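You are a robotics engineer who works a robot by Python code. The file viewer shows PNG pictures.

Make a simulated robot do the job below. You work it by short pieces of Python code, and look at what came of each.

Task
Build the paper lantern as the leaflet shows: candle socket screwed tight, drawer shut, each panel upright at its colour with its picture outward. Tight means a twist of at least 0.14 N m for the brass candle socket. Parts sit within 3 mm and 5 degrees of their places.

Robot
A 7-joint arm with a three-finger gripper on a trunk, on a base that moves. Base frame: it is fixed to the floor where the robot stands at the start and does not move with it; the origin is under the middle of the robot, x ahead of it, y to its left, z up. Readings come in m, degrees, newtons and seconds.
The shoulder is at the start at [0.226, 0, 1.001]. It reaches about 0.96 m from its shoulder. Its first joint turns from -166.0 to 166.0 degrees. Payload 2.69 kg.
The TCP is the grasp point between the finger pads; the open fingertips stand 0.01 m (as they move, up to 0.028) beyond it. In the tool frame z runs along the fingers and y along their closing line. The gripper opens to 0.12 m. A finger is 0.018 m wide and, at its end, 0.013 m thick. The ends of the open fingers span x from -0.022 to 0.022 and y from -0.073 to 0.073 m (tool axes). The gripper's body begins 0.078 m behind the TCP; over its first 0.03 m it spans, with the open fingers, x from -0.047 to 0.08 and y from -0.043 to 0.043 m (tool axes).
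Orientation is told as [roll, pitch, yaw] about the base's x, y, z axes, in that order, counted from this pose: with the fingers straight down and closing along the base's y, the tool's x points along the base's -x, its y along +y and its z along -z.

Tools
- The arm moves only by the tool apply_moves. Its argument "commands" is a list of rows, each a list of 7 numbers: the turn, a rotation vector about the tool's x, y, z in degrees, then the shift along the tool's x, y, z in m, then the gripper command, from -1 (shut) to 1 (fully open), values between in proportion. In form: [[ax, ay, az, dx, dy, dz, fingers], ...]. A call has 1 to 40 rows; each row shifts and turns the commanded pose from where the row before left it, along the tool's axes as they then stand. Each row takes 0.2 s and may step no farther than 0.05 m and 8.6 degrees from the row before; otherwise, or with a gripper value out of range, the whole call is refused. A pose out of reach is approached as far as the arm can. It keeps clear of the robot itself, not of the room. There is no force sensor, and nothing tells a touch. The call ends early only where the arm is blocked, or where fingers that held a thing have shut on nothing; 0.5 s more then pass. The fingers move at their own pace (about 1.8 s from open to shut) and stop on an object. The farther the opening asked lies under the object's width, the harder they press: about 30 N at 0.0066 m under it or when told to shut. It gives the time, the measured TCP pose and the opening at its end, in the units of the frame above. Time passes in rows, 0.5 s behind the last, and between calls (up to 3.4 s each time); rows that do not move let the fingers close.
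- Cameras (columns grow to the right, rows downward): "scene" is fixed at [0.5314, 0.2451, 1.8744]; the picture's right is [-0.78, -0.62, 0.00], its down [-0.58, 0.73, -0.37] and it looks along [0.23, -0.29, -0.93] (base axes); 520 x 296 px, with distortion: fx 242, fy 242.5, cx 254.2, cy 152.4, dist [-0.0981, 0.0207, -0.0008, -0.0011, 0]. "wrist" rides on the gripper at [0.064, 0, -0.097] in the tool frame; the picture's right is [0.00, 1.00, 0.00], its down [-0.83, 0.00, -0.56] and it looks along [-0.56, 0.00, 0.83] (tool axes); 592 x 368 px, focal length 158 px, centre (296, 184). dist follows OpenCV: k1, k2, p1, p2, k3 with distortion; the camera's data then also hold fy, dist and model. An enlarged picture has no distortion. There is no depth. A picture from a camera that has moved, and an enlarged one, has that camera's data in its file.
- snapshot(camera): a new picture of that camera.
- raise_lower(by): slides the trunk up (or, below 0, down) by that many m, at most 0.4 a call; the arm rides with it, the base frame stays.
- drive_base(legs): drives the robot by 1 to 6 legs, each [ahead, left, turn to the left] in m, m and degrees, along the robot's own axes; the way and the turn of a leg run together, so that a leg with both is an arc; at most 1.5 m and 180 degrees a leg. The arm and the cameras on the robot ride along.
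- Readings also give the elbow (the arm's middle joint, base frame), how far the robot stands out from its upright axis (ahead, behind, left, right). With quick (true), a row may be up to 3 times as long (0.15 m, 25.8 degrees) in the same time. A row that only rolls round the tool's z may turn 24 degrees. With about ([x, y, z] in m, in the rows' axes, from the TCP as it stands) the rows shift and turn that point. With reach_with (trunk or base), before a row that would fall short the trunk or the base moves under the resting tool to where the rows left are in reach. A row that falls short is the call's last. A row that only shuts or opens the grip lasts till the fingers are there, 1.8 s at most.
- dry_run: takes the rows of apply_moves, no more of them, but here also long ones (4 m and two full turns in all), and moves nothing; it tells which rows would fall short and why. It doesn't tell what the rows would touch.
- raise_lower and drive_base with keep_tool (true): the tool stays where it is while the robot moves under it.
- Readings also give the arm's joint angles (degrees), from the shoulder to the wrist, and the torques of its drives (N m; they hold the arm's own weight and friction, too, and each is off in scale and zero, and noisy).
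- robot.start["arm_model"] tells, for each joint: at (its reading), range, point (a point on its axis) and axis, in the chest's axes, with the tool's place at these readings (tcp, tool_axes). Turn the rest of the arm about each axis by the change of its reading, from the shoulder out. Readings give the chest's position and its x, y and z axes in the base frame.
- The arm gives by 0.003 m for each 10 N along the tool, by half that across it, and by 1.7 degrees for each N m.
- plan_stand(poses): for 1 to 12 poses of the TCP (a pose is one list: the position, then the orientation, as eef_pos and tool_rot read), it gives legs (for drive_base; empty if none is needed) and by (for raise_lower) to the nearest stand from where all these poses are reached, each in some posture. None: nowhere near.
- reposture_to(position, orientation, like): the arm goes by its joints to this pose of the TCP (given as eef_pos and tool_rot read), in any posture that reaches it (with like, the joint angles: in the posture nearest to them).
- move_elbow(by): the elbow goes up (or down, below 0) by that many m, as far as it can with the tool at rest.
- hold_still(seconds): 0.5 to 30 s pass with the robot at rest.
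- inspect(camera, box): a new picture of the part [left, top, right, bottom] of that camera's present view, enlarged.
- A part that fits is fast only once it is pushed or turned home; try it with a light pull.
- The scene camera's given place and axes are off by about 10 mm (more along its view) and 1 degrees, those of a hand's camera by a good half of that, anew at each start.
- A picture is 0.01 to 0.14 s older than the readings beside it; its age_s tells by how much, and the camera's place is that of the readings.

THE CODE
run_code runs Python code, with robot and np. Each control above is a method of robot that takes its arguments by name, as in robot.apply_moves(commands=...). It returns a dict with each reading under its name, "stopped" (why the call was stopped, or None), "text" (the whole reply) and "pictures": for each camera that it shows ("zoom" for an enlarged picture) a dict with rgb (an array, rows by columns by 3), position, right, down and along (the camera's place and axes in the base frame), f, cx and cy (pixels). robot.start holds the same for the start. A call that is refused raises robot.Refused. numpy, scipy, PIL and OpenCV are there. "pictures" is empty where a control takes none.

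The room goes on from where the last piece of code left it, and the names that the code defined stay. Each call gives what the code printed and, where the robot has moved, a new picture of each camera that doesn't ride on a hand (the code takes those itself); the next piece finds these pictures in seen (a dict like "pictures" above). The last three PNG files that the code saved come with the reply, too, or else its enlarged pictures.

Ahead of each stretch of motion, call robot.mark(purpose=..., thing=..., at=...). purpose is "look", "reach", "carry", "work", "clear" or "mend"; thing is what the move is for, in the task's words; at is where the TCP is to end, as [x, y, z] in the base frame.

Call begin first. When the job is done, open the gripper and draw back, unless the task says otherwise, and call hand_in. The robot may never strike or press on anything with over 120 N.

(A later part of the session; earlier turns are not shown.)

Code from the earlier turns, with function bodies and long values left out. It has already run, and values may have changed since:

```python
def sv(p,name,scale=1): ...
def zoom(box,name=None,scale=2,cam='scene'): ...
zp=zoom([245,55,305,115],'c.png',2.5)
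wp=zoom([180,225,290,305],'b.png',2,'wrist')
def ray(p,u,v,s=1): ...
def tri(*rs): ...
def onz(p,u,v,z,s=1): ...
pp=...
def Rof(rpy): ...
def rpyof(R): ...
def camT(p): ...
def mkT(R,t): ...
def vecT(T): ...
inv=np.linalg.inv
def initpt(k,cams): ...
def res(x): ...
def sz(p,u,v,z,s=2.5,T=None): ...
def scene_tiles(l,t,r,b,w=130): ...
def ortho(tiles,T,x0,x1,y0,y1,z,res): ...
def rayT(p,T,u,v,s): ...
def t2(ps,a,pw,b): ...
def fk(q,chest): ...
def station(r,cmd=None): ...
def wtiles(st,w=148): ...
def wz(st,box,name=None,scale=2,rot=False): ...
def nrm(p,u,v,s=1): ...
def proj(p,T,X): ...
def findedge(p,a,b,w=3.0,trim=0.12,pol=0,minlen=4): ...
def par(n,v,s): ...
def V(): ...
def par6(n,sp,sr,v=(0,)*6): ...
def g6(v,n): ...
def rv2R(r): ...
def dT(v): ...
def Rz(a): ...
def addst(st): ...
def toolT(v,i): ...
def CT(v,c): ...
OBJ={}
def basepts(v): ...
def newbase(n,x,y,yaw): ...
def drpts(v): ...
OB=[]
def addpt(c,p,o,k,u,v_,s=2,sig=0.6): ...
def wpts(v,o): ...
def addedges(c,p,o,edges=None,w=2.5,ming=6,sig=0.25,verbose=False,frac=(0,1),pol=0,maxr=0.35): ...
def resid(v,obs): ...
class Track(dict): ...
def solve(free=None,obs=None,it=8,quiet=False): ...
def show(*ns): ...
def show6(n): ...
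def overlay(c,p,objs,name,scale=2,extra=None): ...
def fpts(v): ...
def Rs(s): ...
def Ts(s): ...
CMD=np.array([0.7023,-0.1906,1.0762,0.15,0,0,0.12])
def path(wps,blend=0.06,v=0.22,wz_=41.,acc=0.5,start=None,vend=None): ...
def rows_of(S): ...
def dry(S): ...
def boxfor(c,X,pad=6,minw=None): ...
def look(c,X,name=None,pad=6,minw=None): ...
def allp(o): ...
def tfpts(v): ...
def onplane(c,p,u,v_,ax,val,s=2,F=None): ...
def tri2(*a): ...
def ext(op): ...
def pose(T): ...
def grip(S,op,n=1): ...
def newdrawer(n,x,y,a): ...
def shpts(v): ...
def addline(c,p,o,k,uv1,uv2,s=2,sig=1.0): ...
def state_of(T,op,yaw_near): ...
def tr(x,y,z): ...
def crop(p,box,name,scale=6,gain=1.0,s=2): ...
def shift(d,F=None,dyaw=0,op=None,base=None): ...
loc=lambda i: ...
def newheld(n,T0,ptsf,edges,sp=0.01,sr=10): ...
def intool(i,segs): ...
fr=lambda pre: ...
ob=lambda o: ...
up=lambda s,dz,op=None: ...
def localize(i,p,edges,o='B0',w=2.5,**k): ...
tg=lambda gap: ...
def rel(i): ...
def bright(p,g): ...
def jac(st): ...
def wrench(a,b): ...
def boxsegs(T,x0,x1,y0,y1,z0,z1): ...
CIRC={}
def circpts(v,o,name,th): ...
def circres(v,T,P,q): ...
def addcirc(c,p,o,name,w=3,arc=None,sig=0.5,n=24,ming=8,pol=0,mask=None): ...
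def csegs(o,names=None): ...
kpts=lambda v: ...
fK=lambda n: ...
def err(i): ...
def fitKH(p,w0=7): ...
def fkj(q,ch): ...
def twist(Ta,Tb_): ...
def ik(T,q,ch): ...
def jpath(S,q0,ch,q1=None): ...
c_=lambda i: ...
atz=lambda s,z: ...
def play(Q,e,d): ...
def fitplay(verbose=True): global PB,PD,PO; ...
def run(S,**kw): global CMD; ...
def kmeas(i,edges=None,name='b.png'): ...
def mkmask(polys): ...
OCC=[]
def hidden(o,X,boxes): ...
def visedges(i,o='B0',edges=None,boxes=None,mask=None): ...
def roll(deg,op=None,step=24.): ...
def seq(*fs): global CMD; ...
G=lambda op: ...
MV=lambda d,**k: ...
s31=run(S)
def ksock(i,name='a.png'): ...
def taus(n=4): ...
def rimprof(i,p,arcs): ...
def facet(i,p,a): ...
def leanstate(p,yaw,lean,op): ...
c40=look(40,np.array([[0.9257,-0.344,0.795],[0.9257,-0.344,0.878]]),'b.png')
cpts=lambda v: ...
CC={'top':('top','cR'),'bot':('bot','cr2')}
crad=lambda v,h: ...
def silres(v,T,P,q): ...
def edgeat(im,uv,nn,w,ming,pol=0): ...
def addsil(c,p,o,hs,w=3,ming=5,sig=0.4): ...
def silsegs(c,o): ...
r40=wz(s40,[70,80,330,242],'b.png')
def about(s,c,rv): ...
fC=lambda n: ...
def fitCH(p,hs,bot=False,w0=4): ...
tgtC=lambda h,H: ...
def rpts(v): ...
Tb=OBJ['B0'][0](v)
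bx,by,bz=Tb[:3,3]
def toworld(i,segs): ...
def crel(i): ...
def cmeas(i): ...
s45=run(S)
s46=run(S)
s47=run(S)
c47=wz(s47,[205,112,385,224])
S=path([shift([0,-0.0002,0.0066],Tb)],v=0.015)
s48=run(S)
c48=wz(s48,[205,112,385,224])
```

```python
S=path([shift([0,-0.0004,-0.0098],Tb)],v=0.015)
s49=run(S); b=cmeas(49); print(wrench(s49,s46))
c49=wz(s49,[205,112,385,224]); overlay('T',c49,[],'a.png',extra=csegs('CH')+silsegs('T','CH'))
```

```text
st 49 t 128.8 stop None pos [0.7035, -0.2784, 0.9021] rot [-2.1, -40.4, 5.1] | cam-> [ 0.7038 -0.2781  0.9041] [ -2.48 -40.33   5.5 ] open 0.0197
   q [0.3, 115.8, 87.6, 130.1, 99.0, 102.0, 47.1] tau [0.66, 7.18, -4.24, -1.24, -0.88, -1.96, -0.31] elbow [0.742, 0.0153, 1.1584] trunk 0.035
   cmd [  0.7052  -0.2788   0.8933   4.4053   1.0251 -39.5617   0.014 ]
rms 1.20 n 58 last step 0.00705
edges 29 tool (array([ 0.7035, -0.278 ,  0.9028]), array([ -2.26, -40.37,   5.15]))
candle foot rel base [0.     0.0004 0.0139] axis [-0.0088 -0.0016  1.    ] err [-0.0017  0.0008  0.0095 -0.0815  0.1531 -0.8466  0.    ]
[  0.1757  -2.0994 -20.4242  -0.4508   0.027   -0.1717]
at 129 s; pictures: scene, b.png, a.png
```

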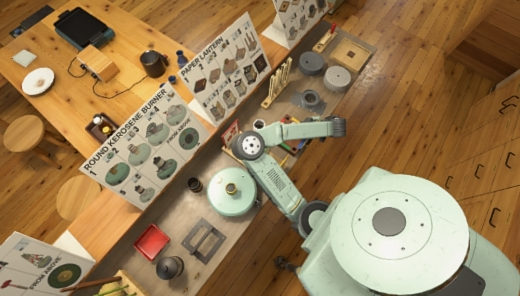

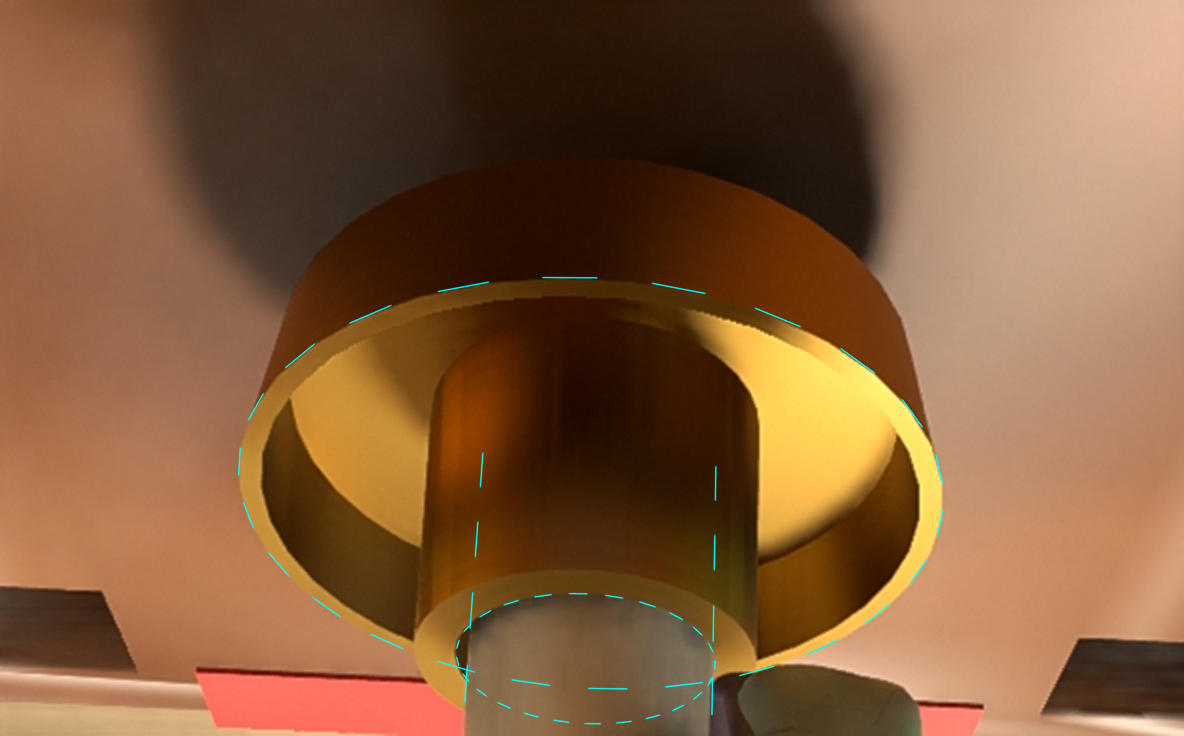

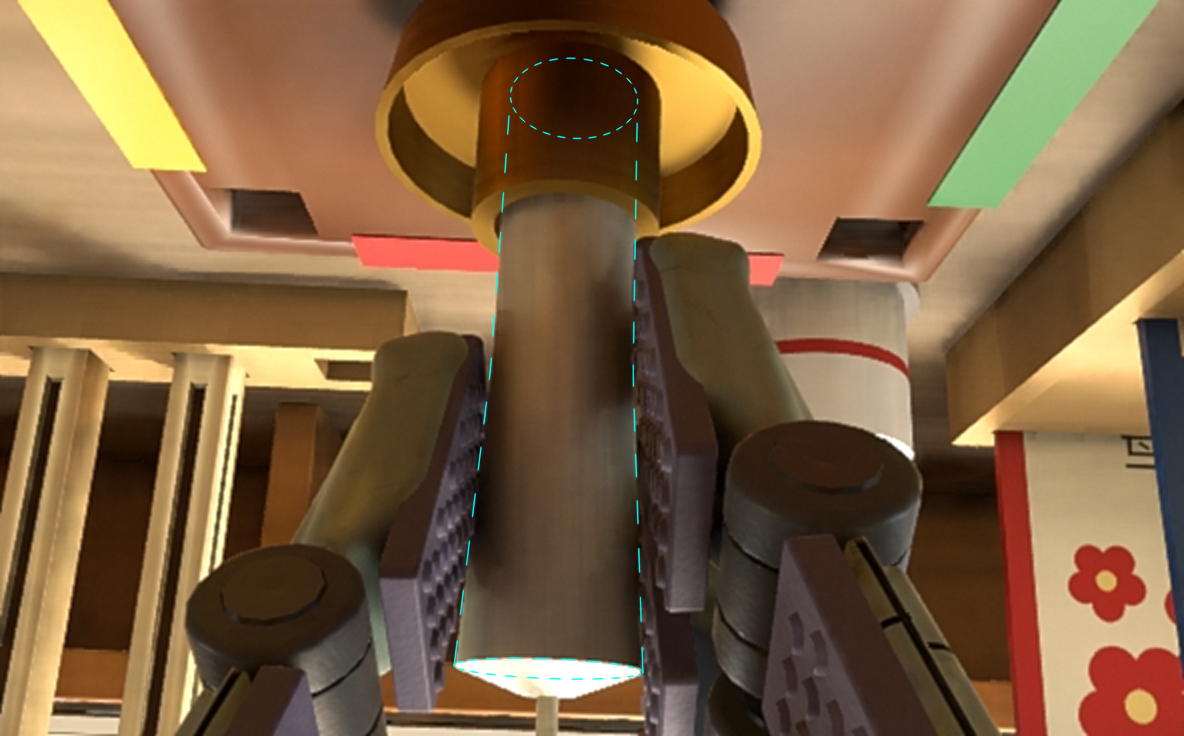

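```python
S=seq(lambda:path([shift([0,0,0.0068])],v=0.02),G(0.04),lambda:path([shift([-0.012,0,0.05]),shift([-0.01,0.0,0.085],dyaw=5),[0.745,-0.245,1.01,45,0,-10,0.036]],v=[0.12,0.15,0.15],blend=[0.01,0.015,0]))
robot.mark(purpose='clear',thing='candle',at=[0.745,-0.245,1.01])
dry(S); s50=run(S); sv(s50['w'],'a.png',2)
OBJ['CB']=(lambda v:OBJ['B0'][0](v)@tr(0,0,0.0139+v['cL']),cpts,[]); CIRC['CB']=CC
p=look(50,np.array([[bx,by,0.83],[bx,by,0.935]]),pad=20); overlay(50,p,['B0'],'b.png',extra=csegs('CB',['top'])+csegs('KB',['rimo']))
zs=look('S',np.array([[bx,by,0.87]])); overlay('S',zs,[],'c.png',extra=csegs('CB',['top'])+csegs('KB',['rimo']))
Bp=[[0.932,-0.529,1.04,0,0,90],[0.656,-0.22,1.03,0,0,0],[0.656,-0.22,0.97,0,0,0],[0.92,-0.075,0.935,0,0,90],[0.645,-0.08,0.935,0,0,90],[0.658,-0.28,1.15,0,0,90],[0.778,-0.276,1.15,0,0,-90],[0.716,-0.218,1.15,0,0,0],[0.713,0.357,0.84,0,0,90]]
print(robot.plan_stand(poses=Bp)['text'])
```

```text
14 rows: every row is in reach
st 50 t 132.5 stop None pos [0.7459, -0.2442, 1.0121] rot [-6.9, -7.0, 45.6] | cam-> [ 0.7449 -0.2448  1.0127] [-7.04 -7.14 45.82] open 0.0372
   q [-13.8, 110.5, 66.4, 108.7, 72.3, 106.1, 35.0] tau [-0.89, 14.11, -10.67, -3.14, 0.25, 0.16, -0.14] elbow [0.7521, 0.1, 1.14] trunk 0.035
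   cmd [  0.745  -0.245   1.01   45.      0.    -10.      0.036]
legs: [[0.0, -0.225, 0.0]]
by: 0.0
at 132 s; pictures: scene, a.png, b.png, c.png
```

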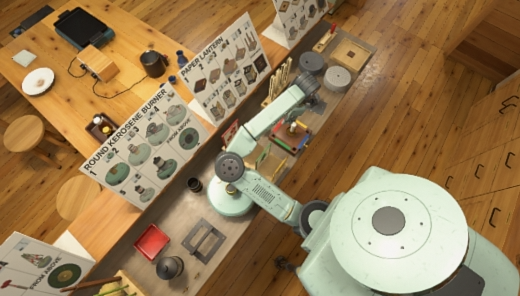

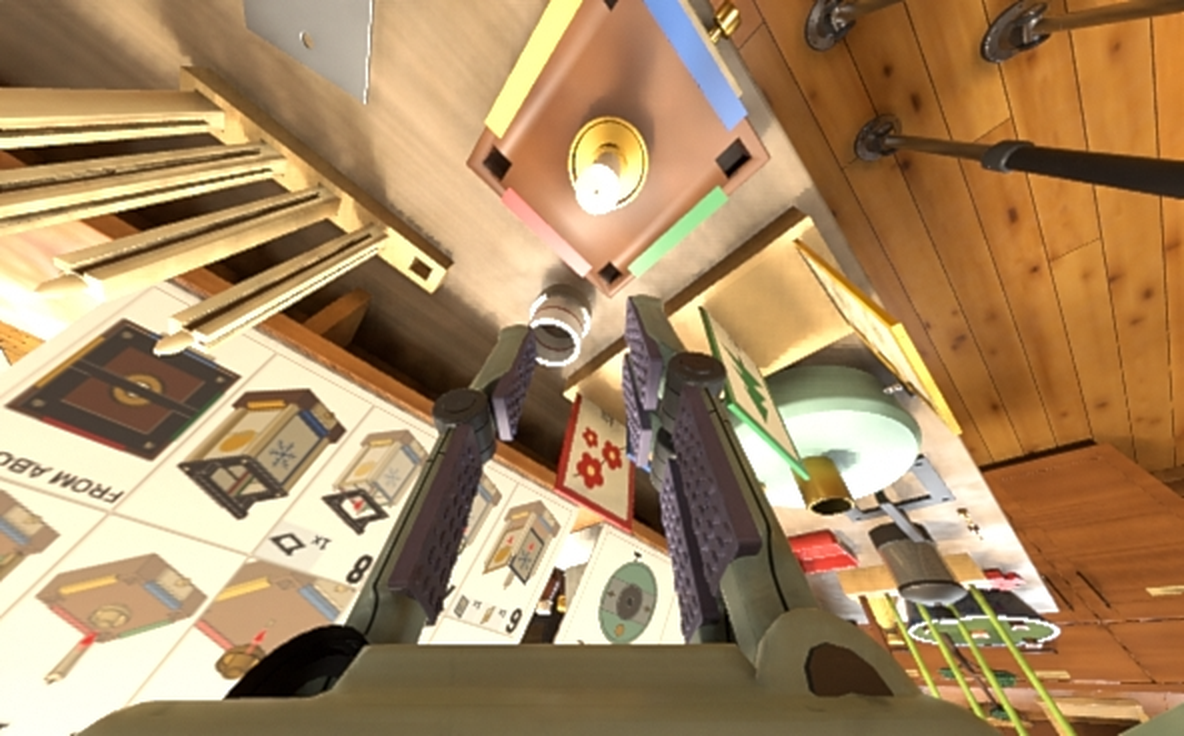

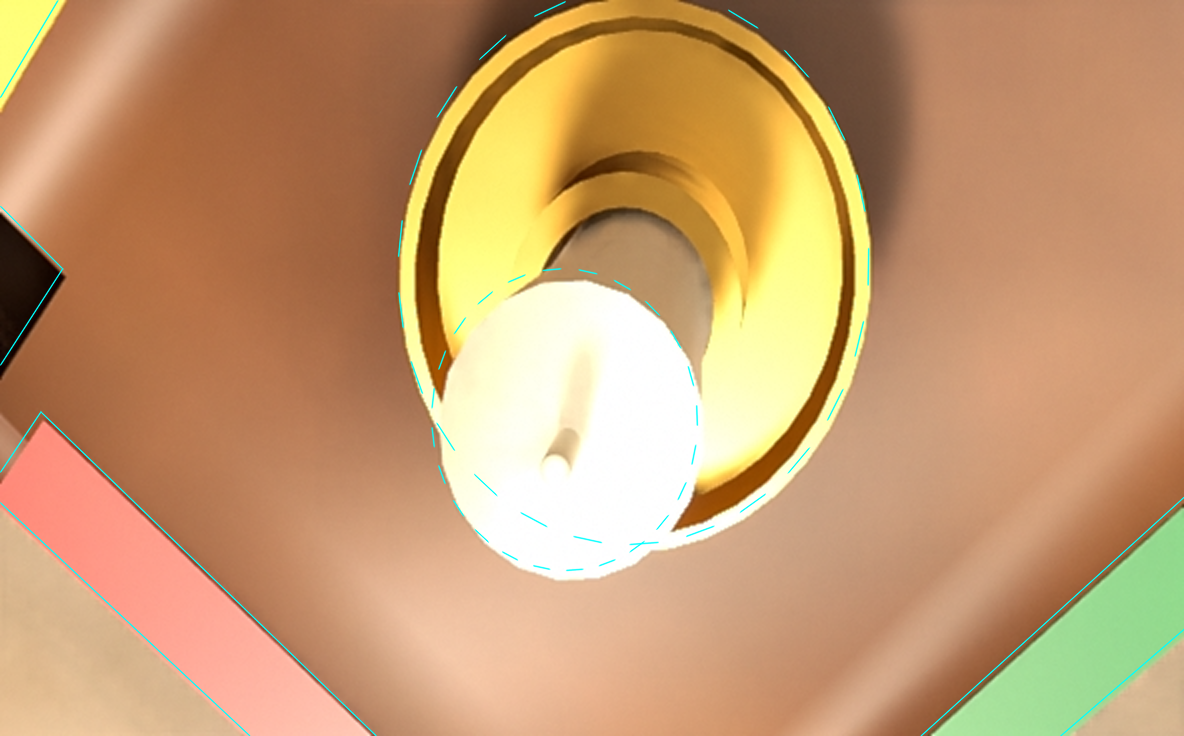

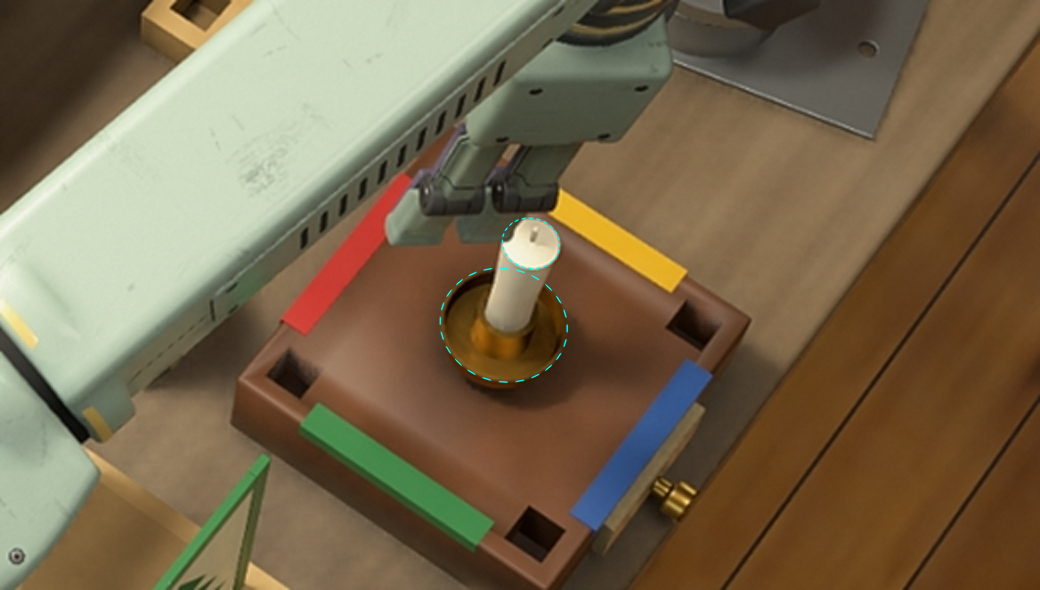

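```python
LF2=[(500,320),(545,320),(540,440),(490,500),(450,630),(350,640),(420,480),(430,398)]; RF2=[(620,293),(665,293),(728,358),(820,610),(900,700),(670,640),(620,470)]
MASK=mkmask([LF2,RF2]); OCC.append((Tb,(-.012,-.012,0),(.012,.012,.098)))
p=look(50,allp('B0')); localize(50,p,visedges(50),w=4)
p50=wz(s50,[10,60,230,197],'a.png'); q50=wz(s50,[270,95,500,270],'c.png')
robot.mark(purpose='reach',thing='post',at=[0.928,-0.436,0.96])
T_before=toolT(V(),50); cmd_before=CMD.copy()
r=robot.drive_base(legs=[[0,-0.225,0]]); print(r['text'])
s51=station(r); addst(s51); sv(s51['w'],'b.png',2)
```

```text
rms 0.94 n 56 last step 0.00251
edges 28 tool (array([ 0.7453, -0.245 ,  1.0119]), array([-6.96, -6.98, 45.54]))
t: 134.7
eef_pos: [0.745, -0.4717, 1.0115]
tool_rot: [-7.1, -7.2, 45.3]
opening: 0.0372
joint angles: [-13.8, 110.6, 66.4, 108.7, 72.3, 106.1, 35.0]
joint torques: [-0.89, 14.23, -10.74, -3.72, 0.22, 0.21, -0.14]
elbow: [0.7501, -0.1302, 1.1406]
trunk travel left (down, up): [-0.578, 0.035]
robot x, y, heading: [0.1922, -0.1759, -0.1]
stands out: [0.626, 0.306, 0.306, 0.366]
chest position: [0.3182, -0.177, 1.0011]
chest axes: [[1.0, -0.0003, 0.0], [0.0003, 1.0, 0.0006], [0.0, -0.0006, 1.0]]
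st 51 t 134.7 stop None pos [0.745, -0.4717, 1.0115] rot [-7.1, -7.2, 45.3] | cam-> [ 0.7444 -0.4719  1.0102] [-7.07 -7.08 45.52] open 0.0372
   q [-13.8, 110.6, 66.4, 108.7, 72.3, 106.1, 35.0] tau [-0.89, 14.23, -10.74, -3.72, 0.22, 0.21, -0.14] elbow [0.7501, -0.1302, 1.1406] trunk 0.035
at 135 s; pictures: scene, a.png, c.png, b.png
```

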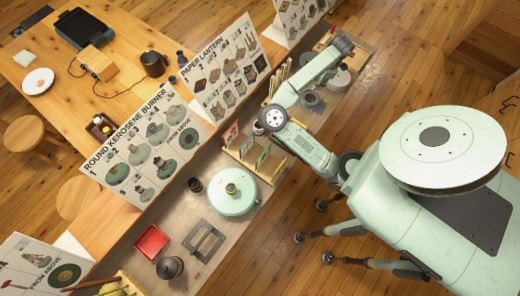

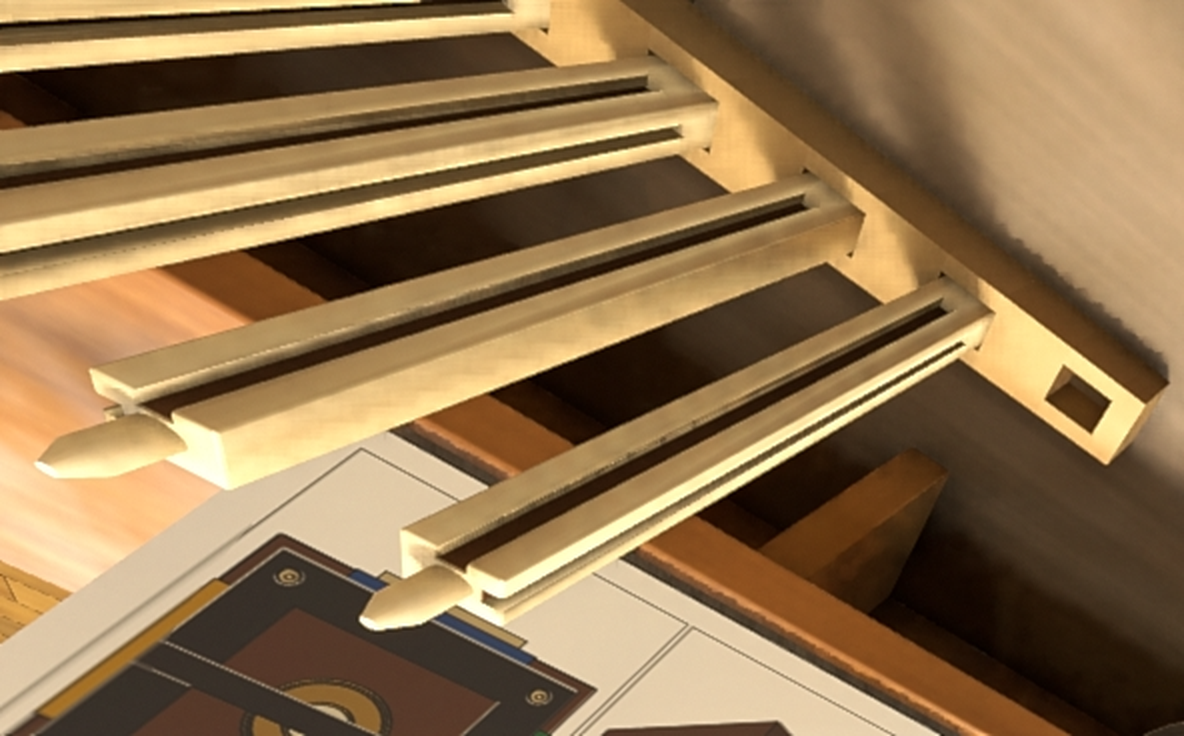

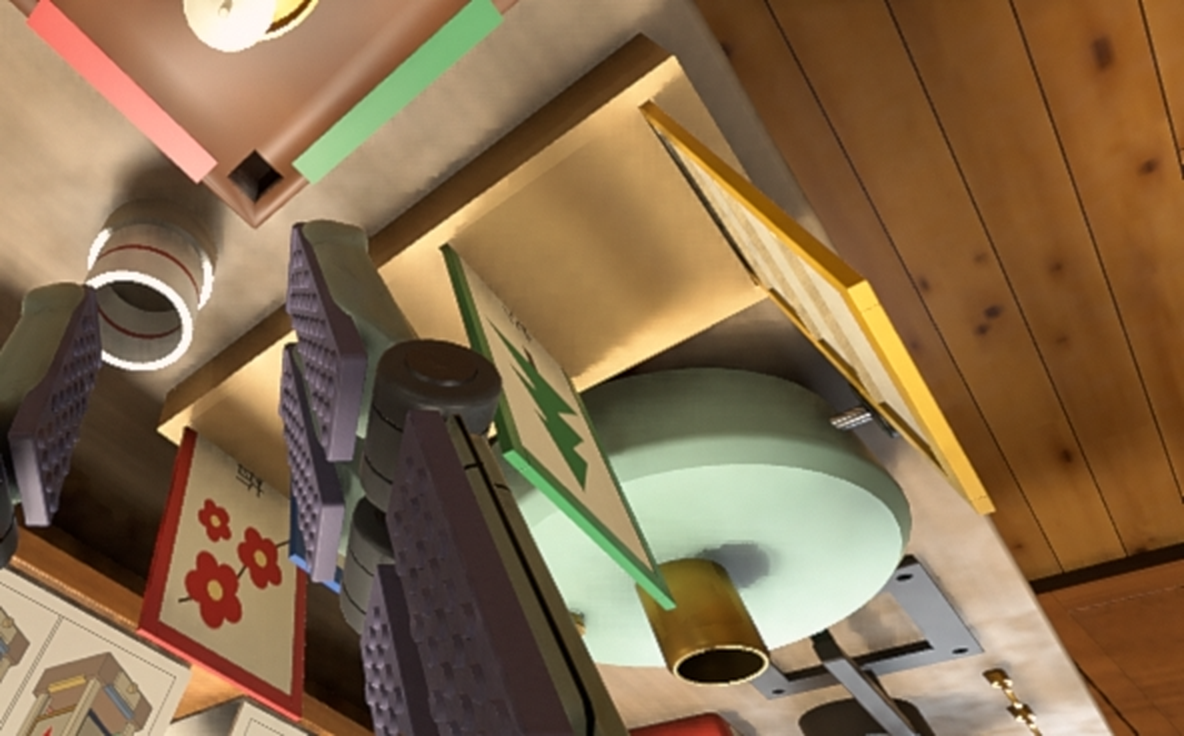

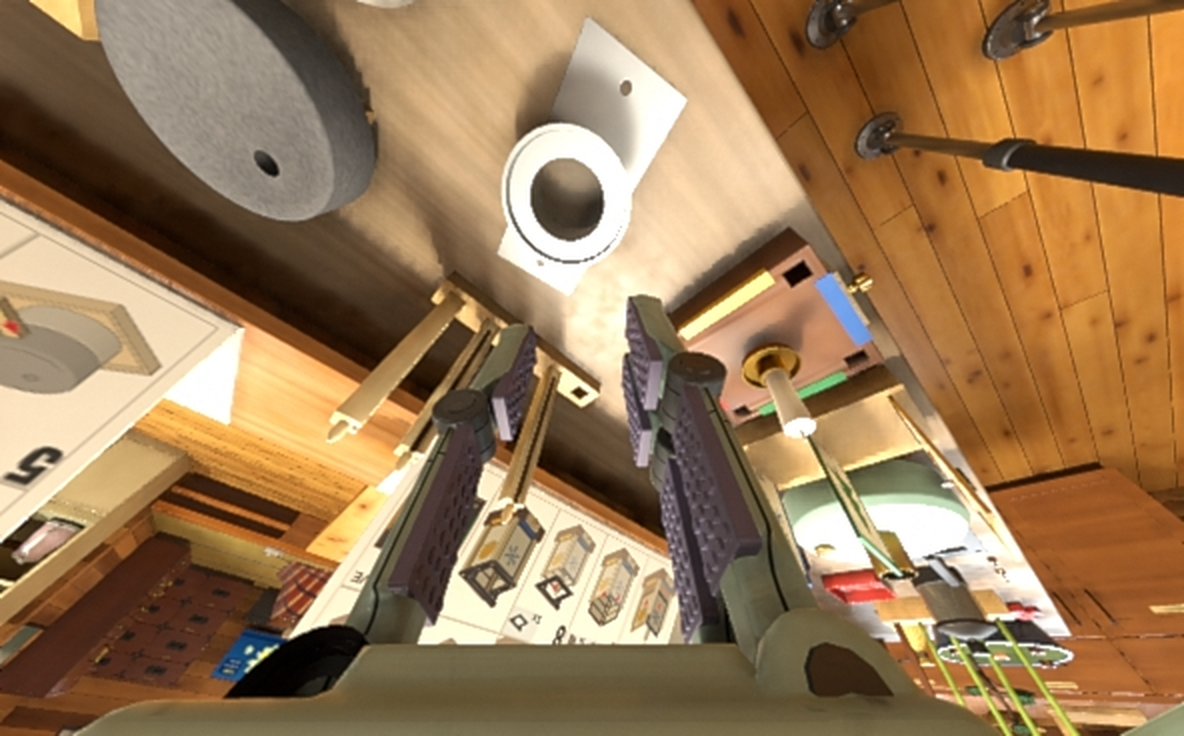

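```python
p=look(51,allp('B0')); localize(51,p,visedges(51),w=4); overlay(51,p,['B0'],'c.png')
for n,val,s in [('qW',.0085,.001),('qL',.188,.004),('qP',.016,.003),('qG',.0028,.001),('qE',.158,.004),('qD',.005,.001)]: par(n,val,s)
def qpts(v):
    P={'tip':np.array([0,0,v['qP']]),'top':np.zeros(3),'foot':np.array([0,0,-v['qL']])}
    for a,x in(('-',-1),('+',1)):
        for b,y in(('-',-1),('+',1)): P['t'+a+b]=np.array([x*v['qW'],y*v['qW'],0]);P['b'+a+b]=np.array([x*v['qW'],y*v['qW'],-v['qL']])
        P['gxt'+a]=np.array([v['qW'],x*v['qG'],0]);P['gxe'+a]=np.array([v['qW'],x*v['qG'],-v['qE']]);P['gyt'+a]=np.array([x*v['qG'],v['qW'],0]);P['gye'+a]=np.array([x*v['qG'],v['qW'],-v['qE']])
    return P
ring=['--','-+','++','+-']
QE=[('t'+c,'b'+c) for c in ring]+[(k+ring[j],k+ring[(j+1)%4]) for k in 'tb' for j in range(4)]+[(f'g{f}t{a}',f'g{f}e{a}') for f in 'xy' for a in '-+']+[('gxe-','gxe+'),('gye-','gye+')]
v=V(); TR=OBJ['R'][0](v); QA={1:90,2:180,3:90,4:0}
for k,a in QA.items(): newheld(f'Q{k}',TR@tr(0,-k*v['Rp'],0.9705-v['Rz'])@mkT(Rz(a),[0,0,0]),qpts,QE,[.002,.002,.003],[.6,.6,2])
def cn(k,x,y):  # corner name from its side in rack axes
    p=Rz(-QA[k])@[x,y,0]; return ('+' if p[0]>0 else '-')+('+' if p[1]>0 else '-')
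for k,d in {2:{(-1,-1):(89,369),(-1,1):(219,432),(1,1):(229,490)},1:{(-1,-1):(400,528),(-1,1):(505,580),(1,1):(503,626)}}.items():
    for xy,uv in d.items(): addpt(50,p50,f'Q{k}','t'+cn(k,*xy),*uv,2,0.8)
addpt(50,p50,'Q2','tip',42,466,2,1);addpt(50,p50,'Q1','tip',367,622,2,1)
for k in(1,2,3,4): addpt('S',zp,f'Q{k}','tip',pp[f'tip{k}'][0][0],pp[f'tip{k}'][0][1]+2,2.5,1); addpt(0,wp,f'Q{k}','tip',pp[f'tip{k}'][1][0],pp[f'tip{k}'][1][1]-1,2,1)
for k,uv in {1:(583,613),2:(428,614),3:(271,616),4:(116,619)}.items(): addpt(0,wp,f'Q{k}','t'+cn(k,-1,-1),*uv,2,1)
addpt(40,c40,'Q1','gye+',219,121,2,1) if False else None
for k,(a,b) in {1:((793,197),(816,197)),2:((587,196),(610,196)),3:((380,194),(404,196))}.items():
    f='y' if QA[k]==90 else 'x'; s=('-','+') if QA[k]==90 else ('+','-')
    addpt(40,r40,f'Q{k}',f'g{f}e{s[0]}',*a,2,0.8); addpt(40,r40,f'Q{k}',f'g{f}e{s[1]}',*b,2,0.8)
addpt(40,c40,'Q1','gye-',172,121,2,.7);addpt(40,c40,'Q1','gye+',220,120,2,.7)
addpt(40,r40,'Q4','gye-',254,215,2,1);addpt(40,r40,'Q4','gye+',277,223,2,1)
fQ=lambda n:n[0] in 'qQ'; obQ=lambda:[q for q in OB if q['o'][0]=='Q']
solve(fQ,obQ()); show('qW','qP','qG','qE')
for k in QA: show6(f'Q{k}_')
p51=wz(s51,[140,128,320,275]); overlay(51,p51,['Q1','Q2','Q3','Q4','R'],'a.png'); overlay(50,p50,['Q1','Q2','Q3','Q4'],'b.png')
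v=V(); D=toolT(v,51)@inv(toolT(v,50)); print(np.degrees(vecT(D)[3:]),toolT(v,51)[:3,3]-toolT(v,50)[:3,3])
```

```text
rms 0.68 n 38 last step 0.00072
edges 19 tool (array([ 0.7443, -0.4722,  1.011 ]), array([-7.03, -7.14, 45.39]))
rms 0.73 n 60 last step 0.000794
qW=0.0088(0.0001)  qP=0.0155(0.0002)  qG=0.0027(0.0001)  qE=0.1599(0.0005)
Q1_ [0.22 0.46 1.48] [ 0.21 -0.08  0.64] sd [0.43 0.92 0.48] [0.27 0.12 0.91]
Q2_ [0.12 0.14 1.3 ] [ 0.03  0.14 -0.57] sd [0.87 0.56 0.45] [0.19 0.28 0.83]
Q3_ [-0.85 -0.29  0.79] [-0.15  0.01  0.04] sd [0.71 0.97 0.6 ] [0.31 0.3  1.81]
Q4_ [ 0.19 -0.79  0.8 ] [-0.01 -0.17  0.31] sd [0.97 0.79 0.6 ] [0.36 0.33 1.86]
[ 0.0649 -0.1592 -0.1648] [-0.001  -0.2272 -0.0009]
at 135 s; pictures: c.png, a.png, b.png
```

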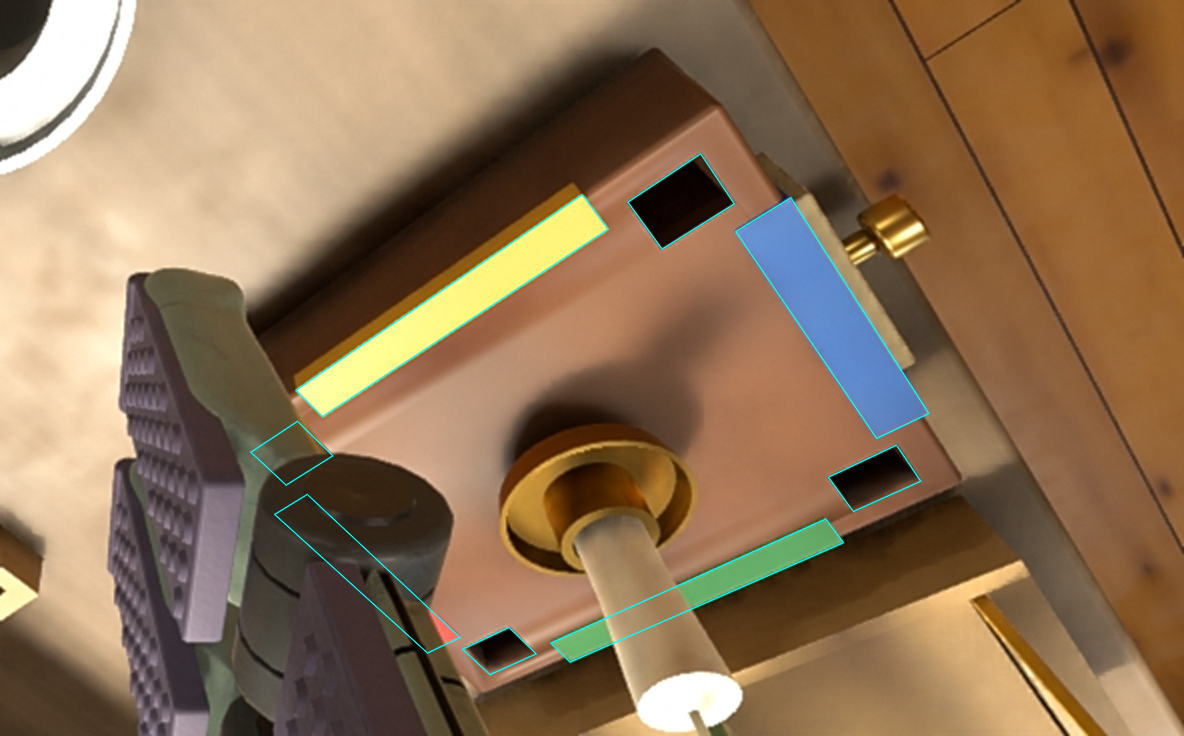

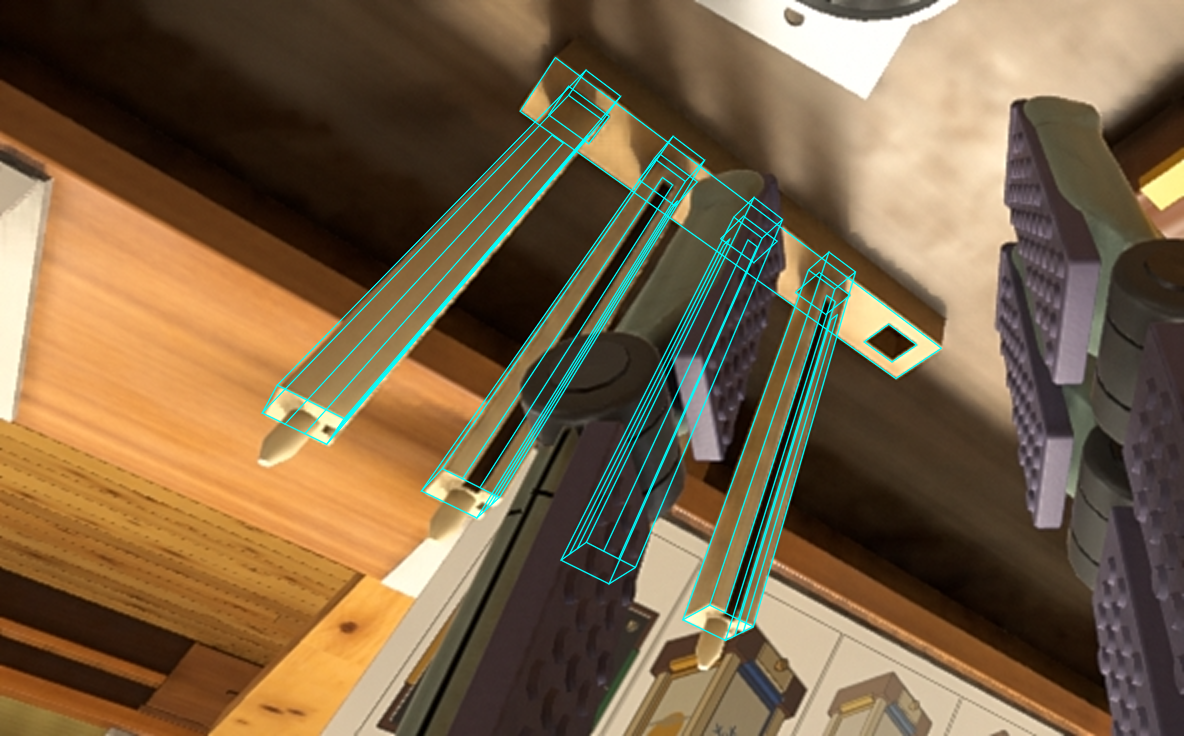

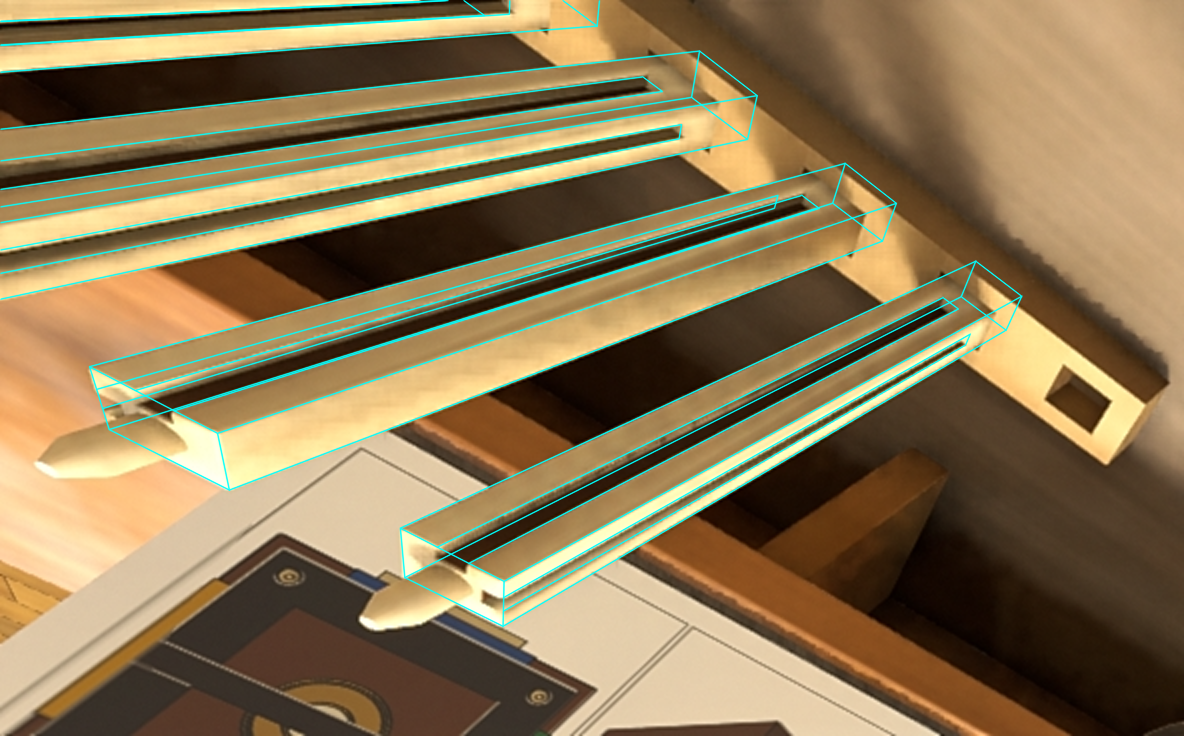

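```python
CMD=cmd_before.copy(); CMD[:3]+=[-0.0008,-0.2268,0]; CMD[3]-=0.16; CMD[4:6]=(Rz(-0.16)@np.r_[CMD[4:6],0])[:2]
def postgrasp(k,yaw):
    t=wpts(V(),f'Q{k}')['top']; return np.r_[t[0],t[1],0.9717-0.012-0.0015,yaw+V()['Ra']-0.1,0,0,0.036]
e=postgrasp(2,90)
S=path([shift([-0.03,-0.005,0.085],base=e),up(e,0.072),e],v=[0.2,0.15,0.1],blend=[0.03,0.012,0])
dry(S); print(S[-9:])
robot.mark(purpose='reach',thing='post',at=[float(x) for x in e[:3]])
s52=run(S); sv(s52['w'],'a.png',2)
p52=wz(s52,[215,95,370,225]); overlay(52,p52,['Q2','R'],'b.png')
```

```text
12 rows: every row is in reach
[[ 0.8191 -0.4567  1.0262 67.6934 -0.0143 -5.1354  0.036 ]
 [ 0.845  -0.4515  1.0317 75.6131 -0.0096 -3.4496  0.036 ]
 [ 0.871  -0.4463  1.0373 83.5327 -0.0049 -1.7639  0.036 ]
 [ 0.9008 -0.4405  1.0397 90.7272 -0.0006 -0.2324  0.036 ]
 [ 0.9258 -0.4362  1.0276 91.8192  0.      0.      0.036 ]
 [ 0.9281 -0.4358  1.0074 91.8192  0.      0.      0.036 ]
 [ 0.9281 -0.4358  0.9877 91.8192  0.      0.      0.036 ]
 [ 0.9281 -0.4358  0.968  91.8192  0.      0.      0.036 ]
 [ 0.9281 -0.4358  0.9582 91.8192  0.      0.      0.036 ]]
st 52 t 137.9 stop None pos [0.9296, -0.4364, 0.9597] rot [-0.1, -0.3, 91.9] | cam-> [ 0.9282 -0.4364  0.9609] [-0.09 -0.35 92.2 ] open 0.0372
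   q [-13.6, 106.2, 79.9, 77.8, 76.1, 103.2, 20.9] tau [-0.62, 20.18, -11.15, -1.75, -0.04, 0.22, -0.11] elbow [0.7605, -0.1294, 1.107] trunk 0.035
   cmd [ 0.9281 -0.4358  0.9582 91.8192  0.      0.      0.036 ]
at 138 s; pictures: scene, a.png, b.png
```

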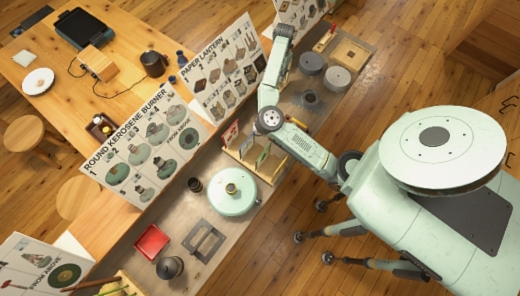

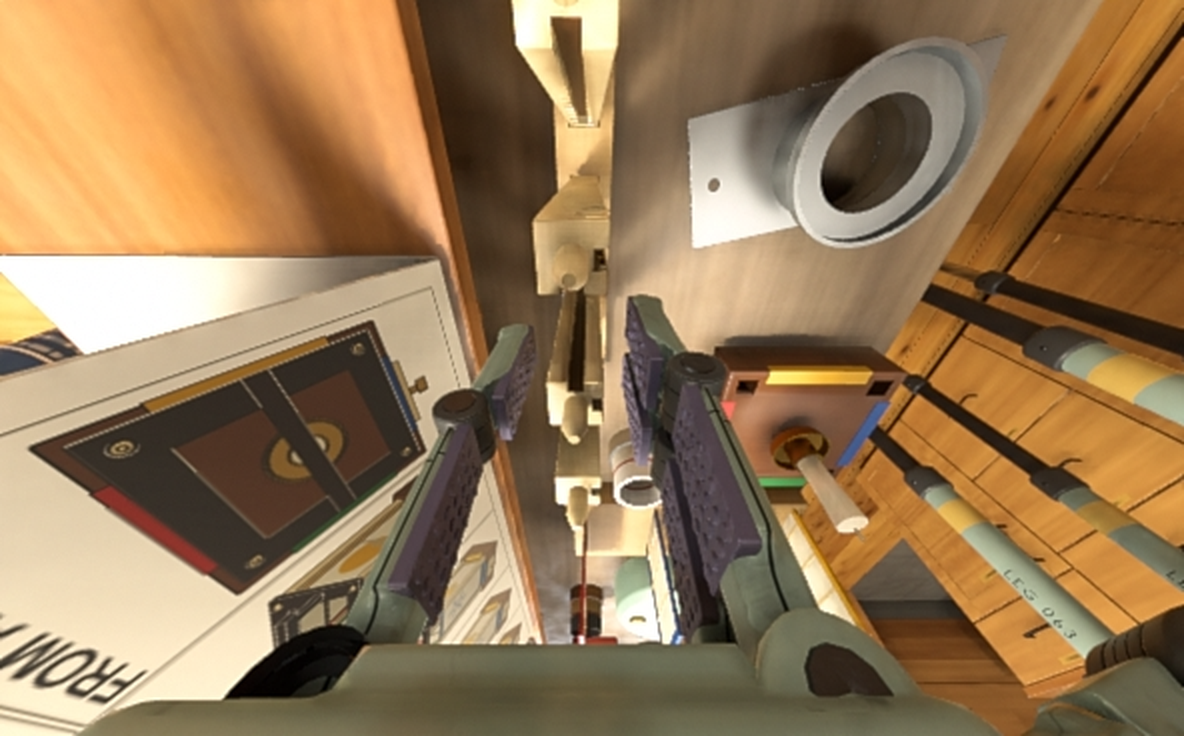

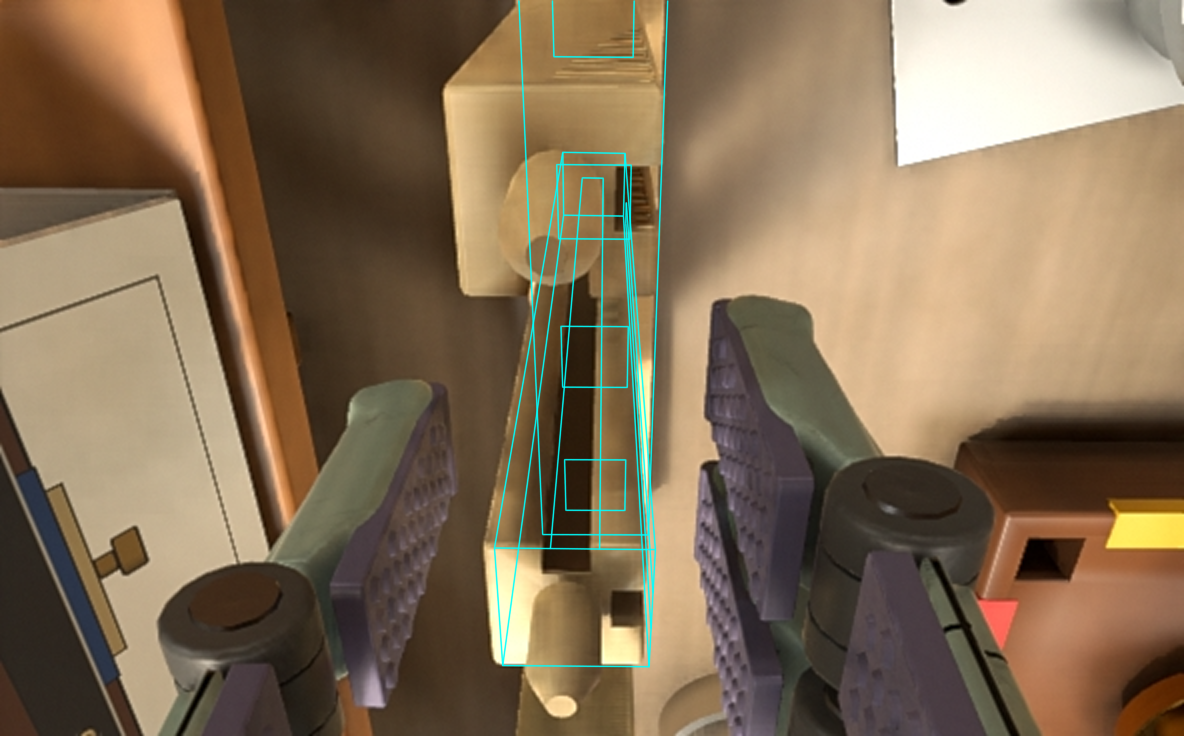

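```python
p=look(52,allp('B0')); localize(52,p,visedges(52),w=4)
for xy,uv in {(1,-1):(484,544),(-1,-1):(646,545),(1,1):(493,663),(-1,1):(642,664)}.items(): addpt(52,p52,'Q2','t'+cn(2,*xy),*uv,2,1.2)
addpt(52,p52,'Q2','tip',561,706,2,1);addpt(52,p52,'Q3','tip',548,256,2,1)
for xy,uv in {(1,-1):(443,88),(-1,-1):(664,88),(1,1):(460,295),(-1,1):(654,297)}.items(): addpt(52,p52,'Q3','t'+cn(3,*xy),*uv,2,1.2)
solve(lambda n:fQ(n) or n.startswith('s52_'),obQ()+[q for q in OB if q['c']==52 and q['o']=='B0']); show('qW','qP','qG','qE')
v=V(); H=inv(toolT(v,52))@OBJ['Q2'][0](v); print('top in tool',H[:3,3],'axis',H[:3,2],err(52))
d=toolT(v,52)[:3,:3]@[H[0,3],H[1,3],0]
S=seq(MV(d,op=0.028),G(0.010))
s53=run(S); print(wrench(s53,s52))
def newQH(H):
    a=np.degrees(np.arctan2(H[1,0],H[0,0])); a=90*np.round(a/90); R=Rz(a)@np.diag([1.,-1,-1])
    newheld('QH',mkT(R,[0,0,H[2,3]]),qpts,QE,[.0015,.0015,.0005],[1,1,0.4]); OB[:]=[q for q in OB if q['o']!='QH']
newQH(H)
p53=wz(s53,[215,95,370,225]); overlay('T',p53,['QH'],'b.png')
```

```text
rms 0.80 n 34 last step 0.000517
edges 17 tool (array([ 0.9282, -0.4357,  0.9604]), array([-0.1 , -0.35, 92.02]))
rms 0.72 n 114 last step 0.000749
qW=0.0089(0.0001)  qP=0.0154(0.0002)  qG=0.0027(0.0001)  qE=0.1600(0.0005)
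top in tool [-0.0001 -0.0002 -0.0116] axis [-0.0073  0.0005 -1.    ] [-0.0001  0.      0.0021  0.1689  0.382  -0.0893  0.    ]
st 53 t 139.1 stop None pos [0.9296, -0.4364, 0.96] rot [-0.1, -0.3, 91.9] | cam-> [ 0.9298 -0.4359  0.9606] [-0.1  -0.29 92.18] open 0.0178
   q [-13.5, 106.2, 80.0, 77.4, 76.2, 103.2, 21.1] tau [-0.87, 19.99, -10.83, -1.84, -0.04, 0.13, -0.2] elbow [0.764, -0.129, 1.1031] trunk 0.035
   cmd [ 0.9283 -0.4358  0.9582 91.8192  0.      0.      0.01  ]
[-0.0467  0.3059 -0.8129 -0.1572 -0.0303  0.0897]
at 139 s; pictures: scene, b.png
```

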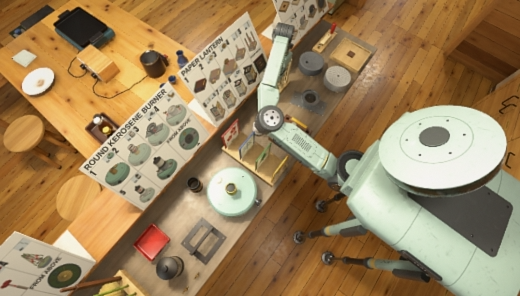

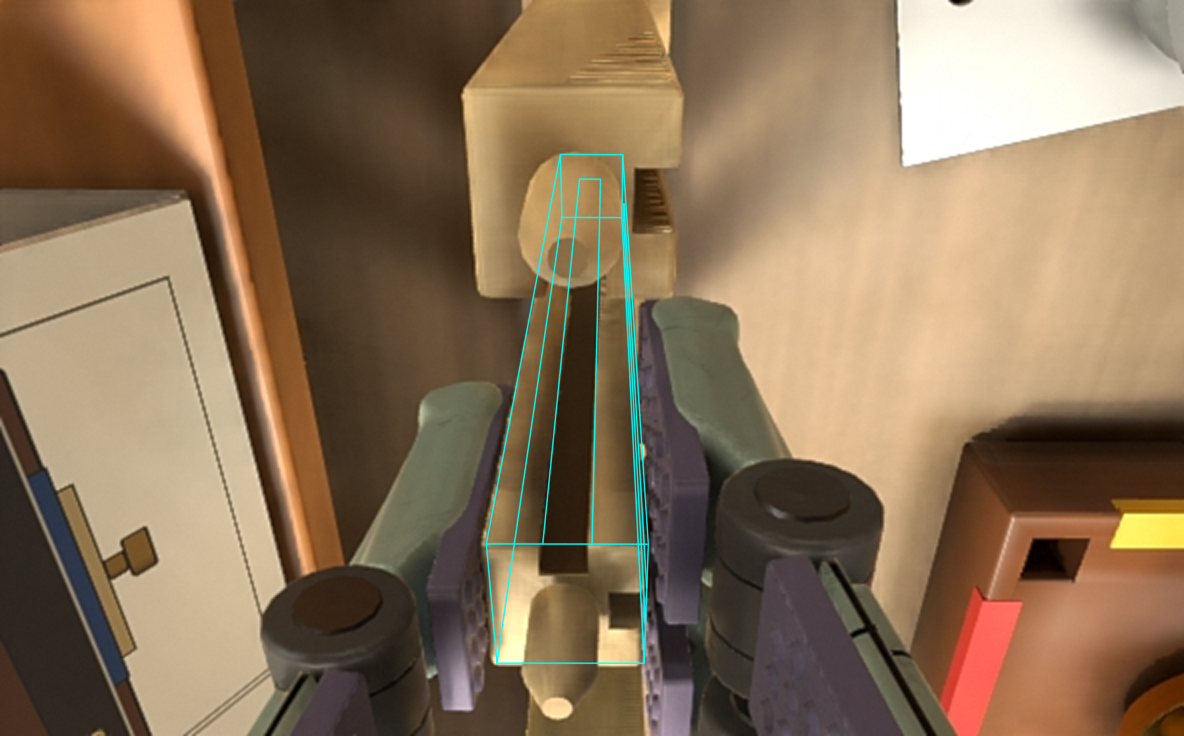

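```python
HOLE={0:(1,1,180),1:(-1,1,-90),2:(-1,-1,0),3:(1,-1,90)}
def holeT(h): return Tb@mkT(Rz(HOLE[h][2]),[HOLE[h][0]*.06,HOLE[h][1]*.06,0])
def posttgt(h,z,near): return state_of(holeT(h)@tr(0,0,z+V()['qL'])@inv(OBJ['QH'][0](V())),0.010,near)
e=posttgt(0,0.020,90); e[2]-=0.0018; e[3]-=0.15; print(e)
S=path([shift([0,0,0.028]),shift([-0.012,0,0.07]),np.r_[0.80,-0.38,e[2]+0.016,e[3:]],up(e,0.014),e],v=[0.05,0.12,0.2,0.2,0.05],blend=[0.004,0.02,0.06,0.012,0])
dry(S)
robot.mark(purpose='carry',thing='post',at=[float(e[0]),float(e[1]),0.975])
s54=run(S); sv(s54['w'],'a.png',2)
p54=wz(s54,[215,95,370,225]); overlay('T',p54,['QH'],'b.png')
f54=wz(s54,[245,88,344,149],'c.png')
```

```text
[ 0.7761 -0.2157  1.0199 91.7006  0.      0.      0.01  ]
14 rows: every row is in reach
st 54 t 142.3 stop None pos [0.7773, -0.2151, 1.0228] rot [0.0, -0.3, 91.9] | cam-> [ 0.778  -0.2145  1.0225] [-0.03 -0.42 92.06] open 0.0178
   q [-56.7, 108.6, 59.2, 115.5, 58.7, 107.8, 19.1] tau [-0.32, 13.18, -9.46, -4.18, 0.05, 0.19, -0.11] elbow [0.6271, 0.0866, 1.1336] trunk 0.035
   cmd [ 0.7761 -0.2157  1.0199 91.7006  0.      0.      0.01  ]
at 142 s; pictures: scene, a.png, b.png, c.png
```

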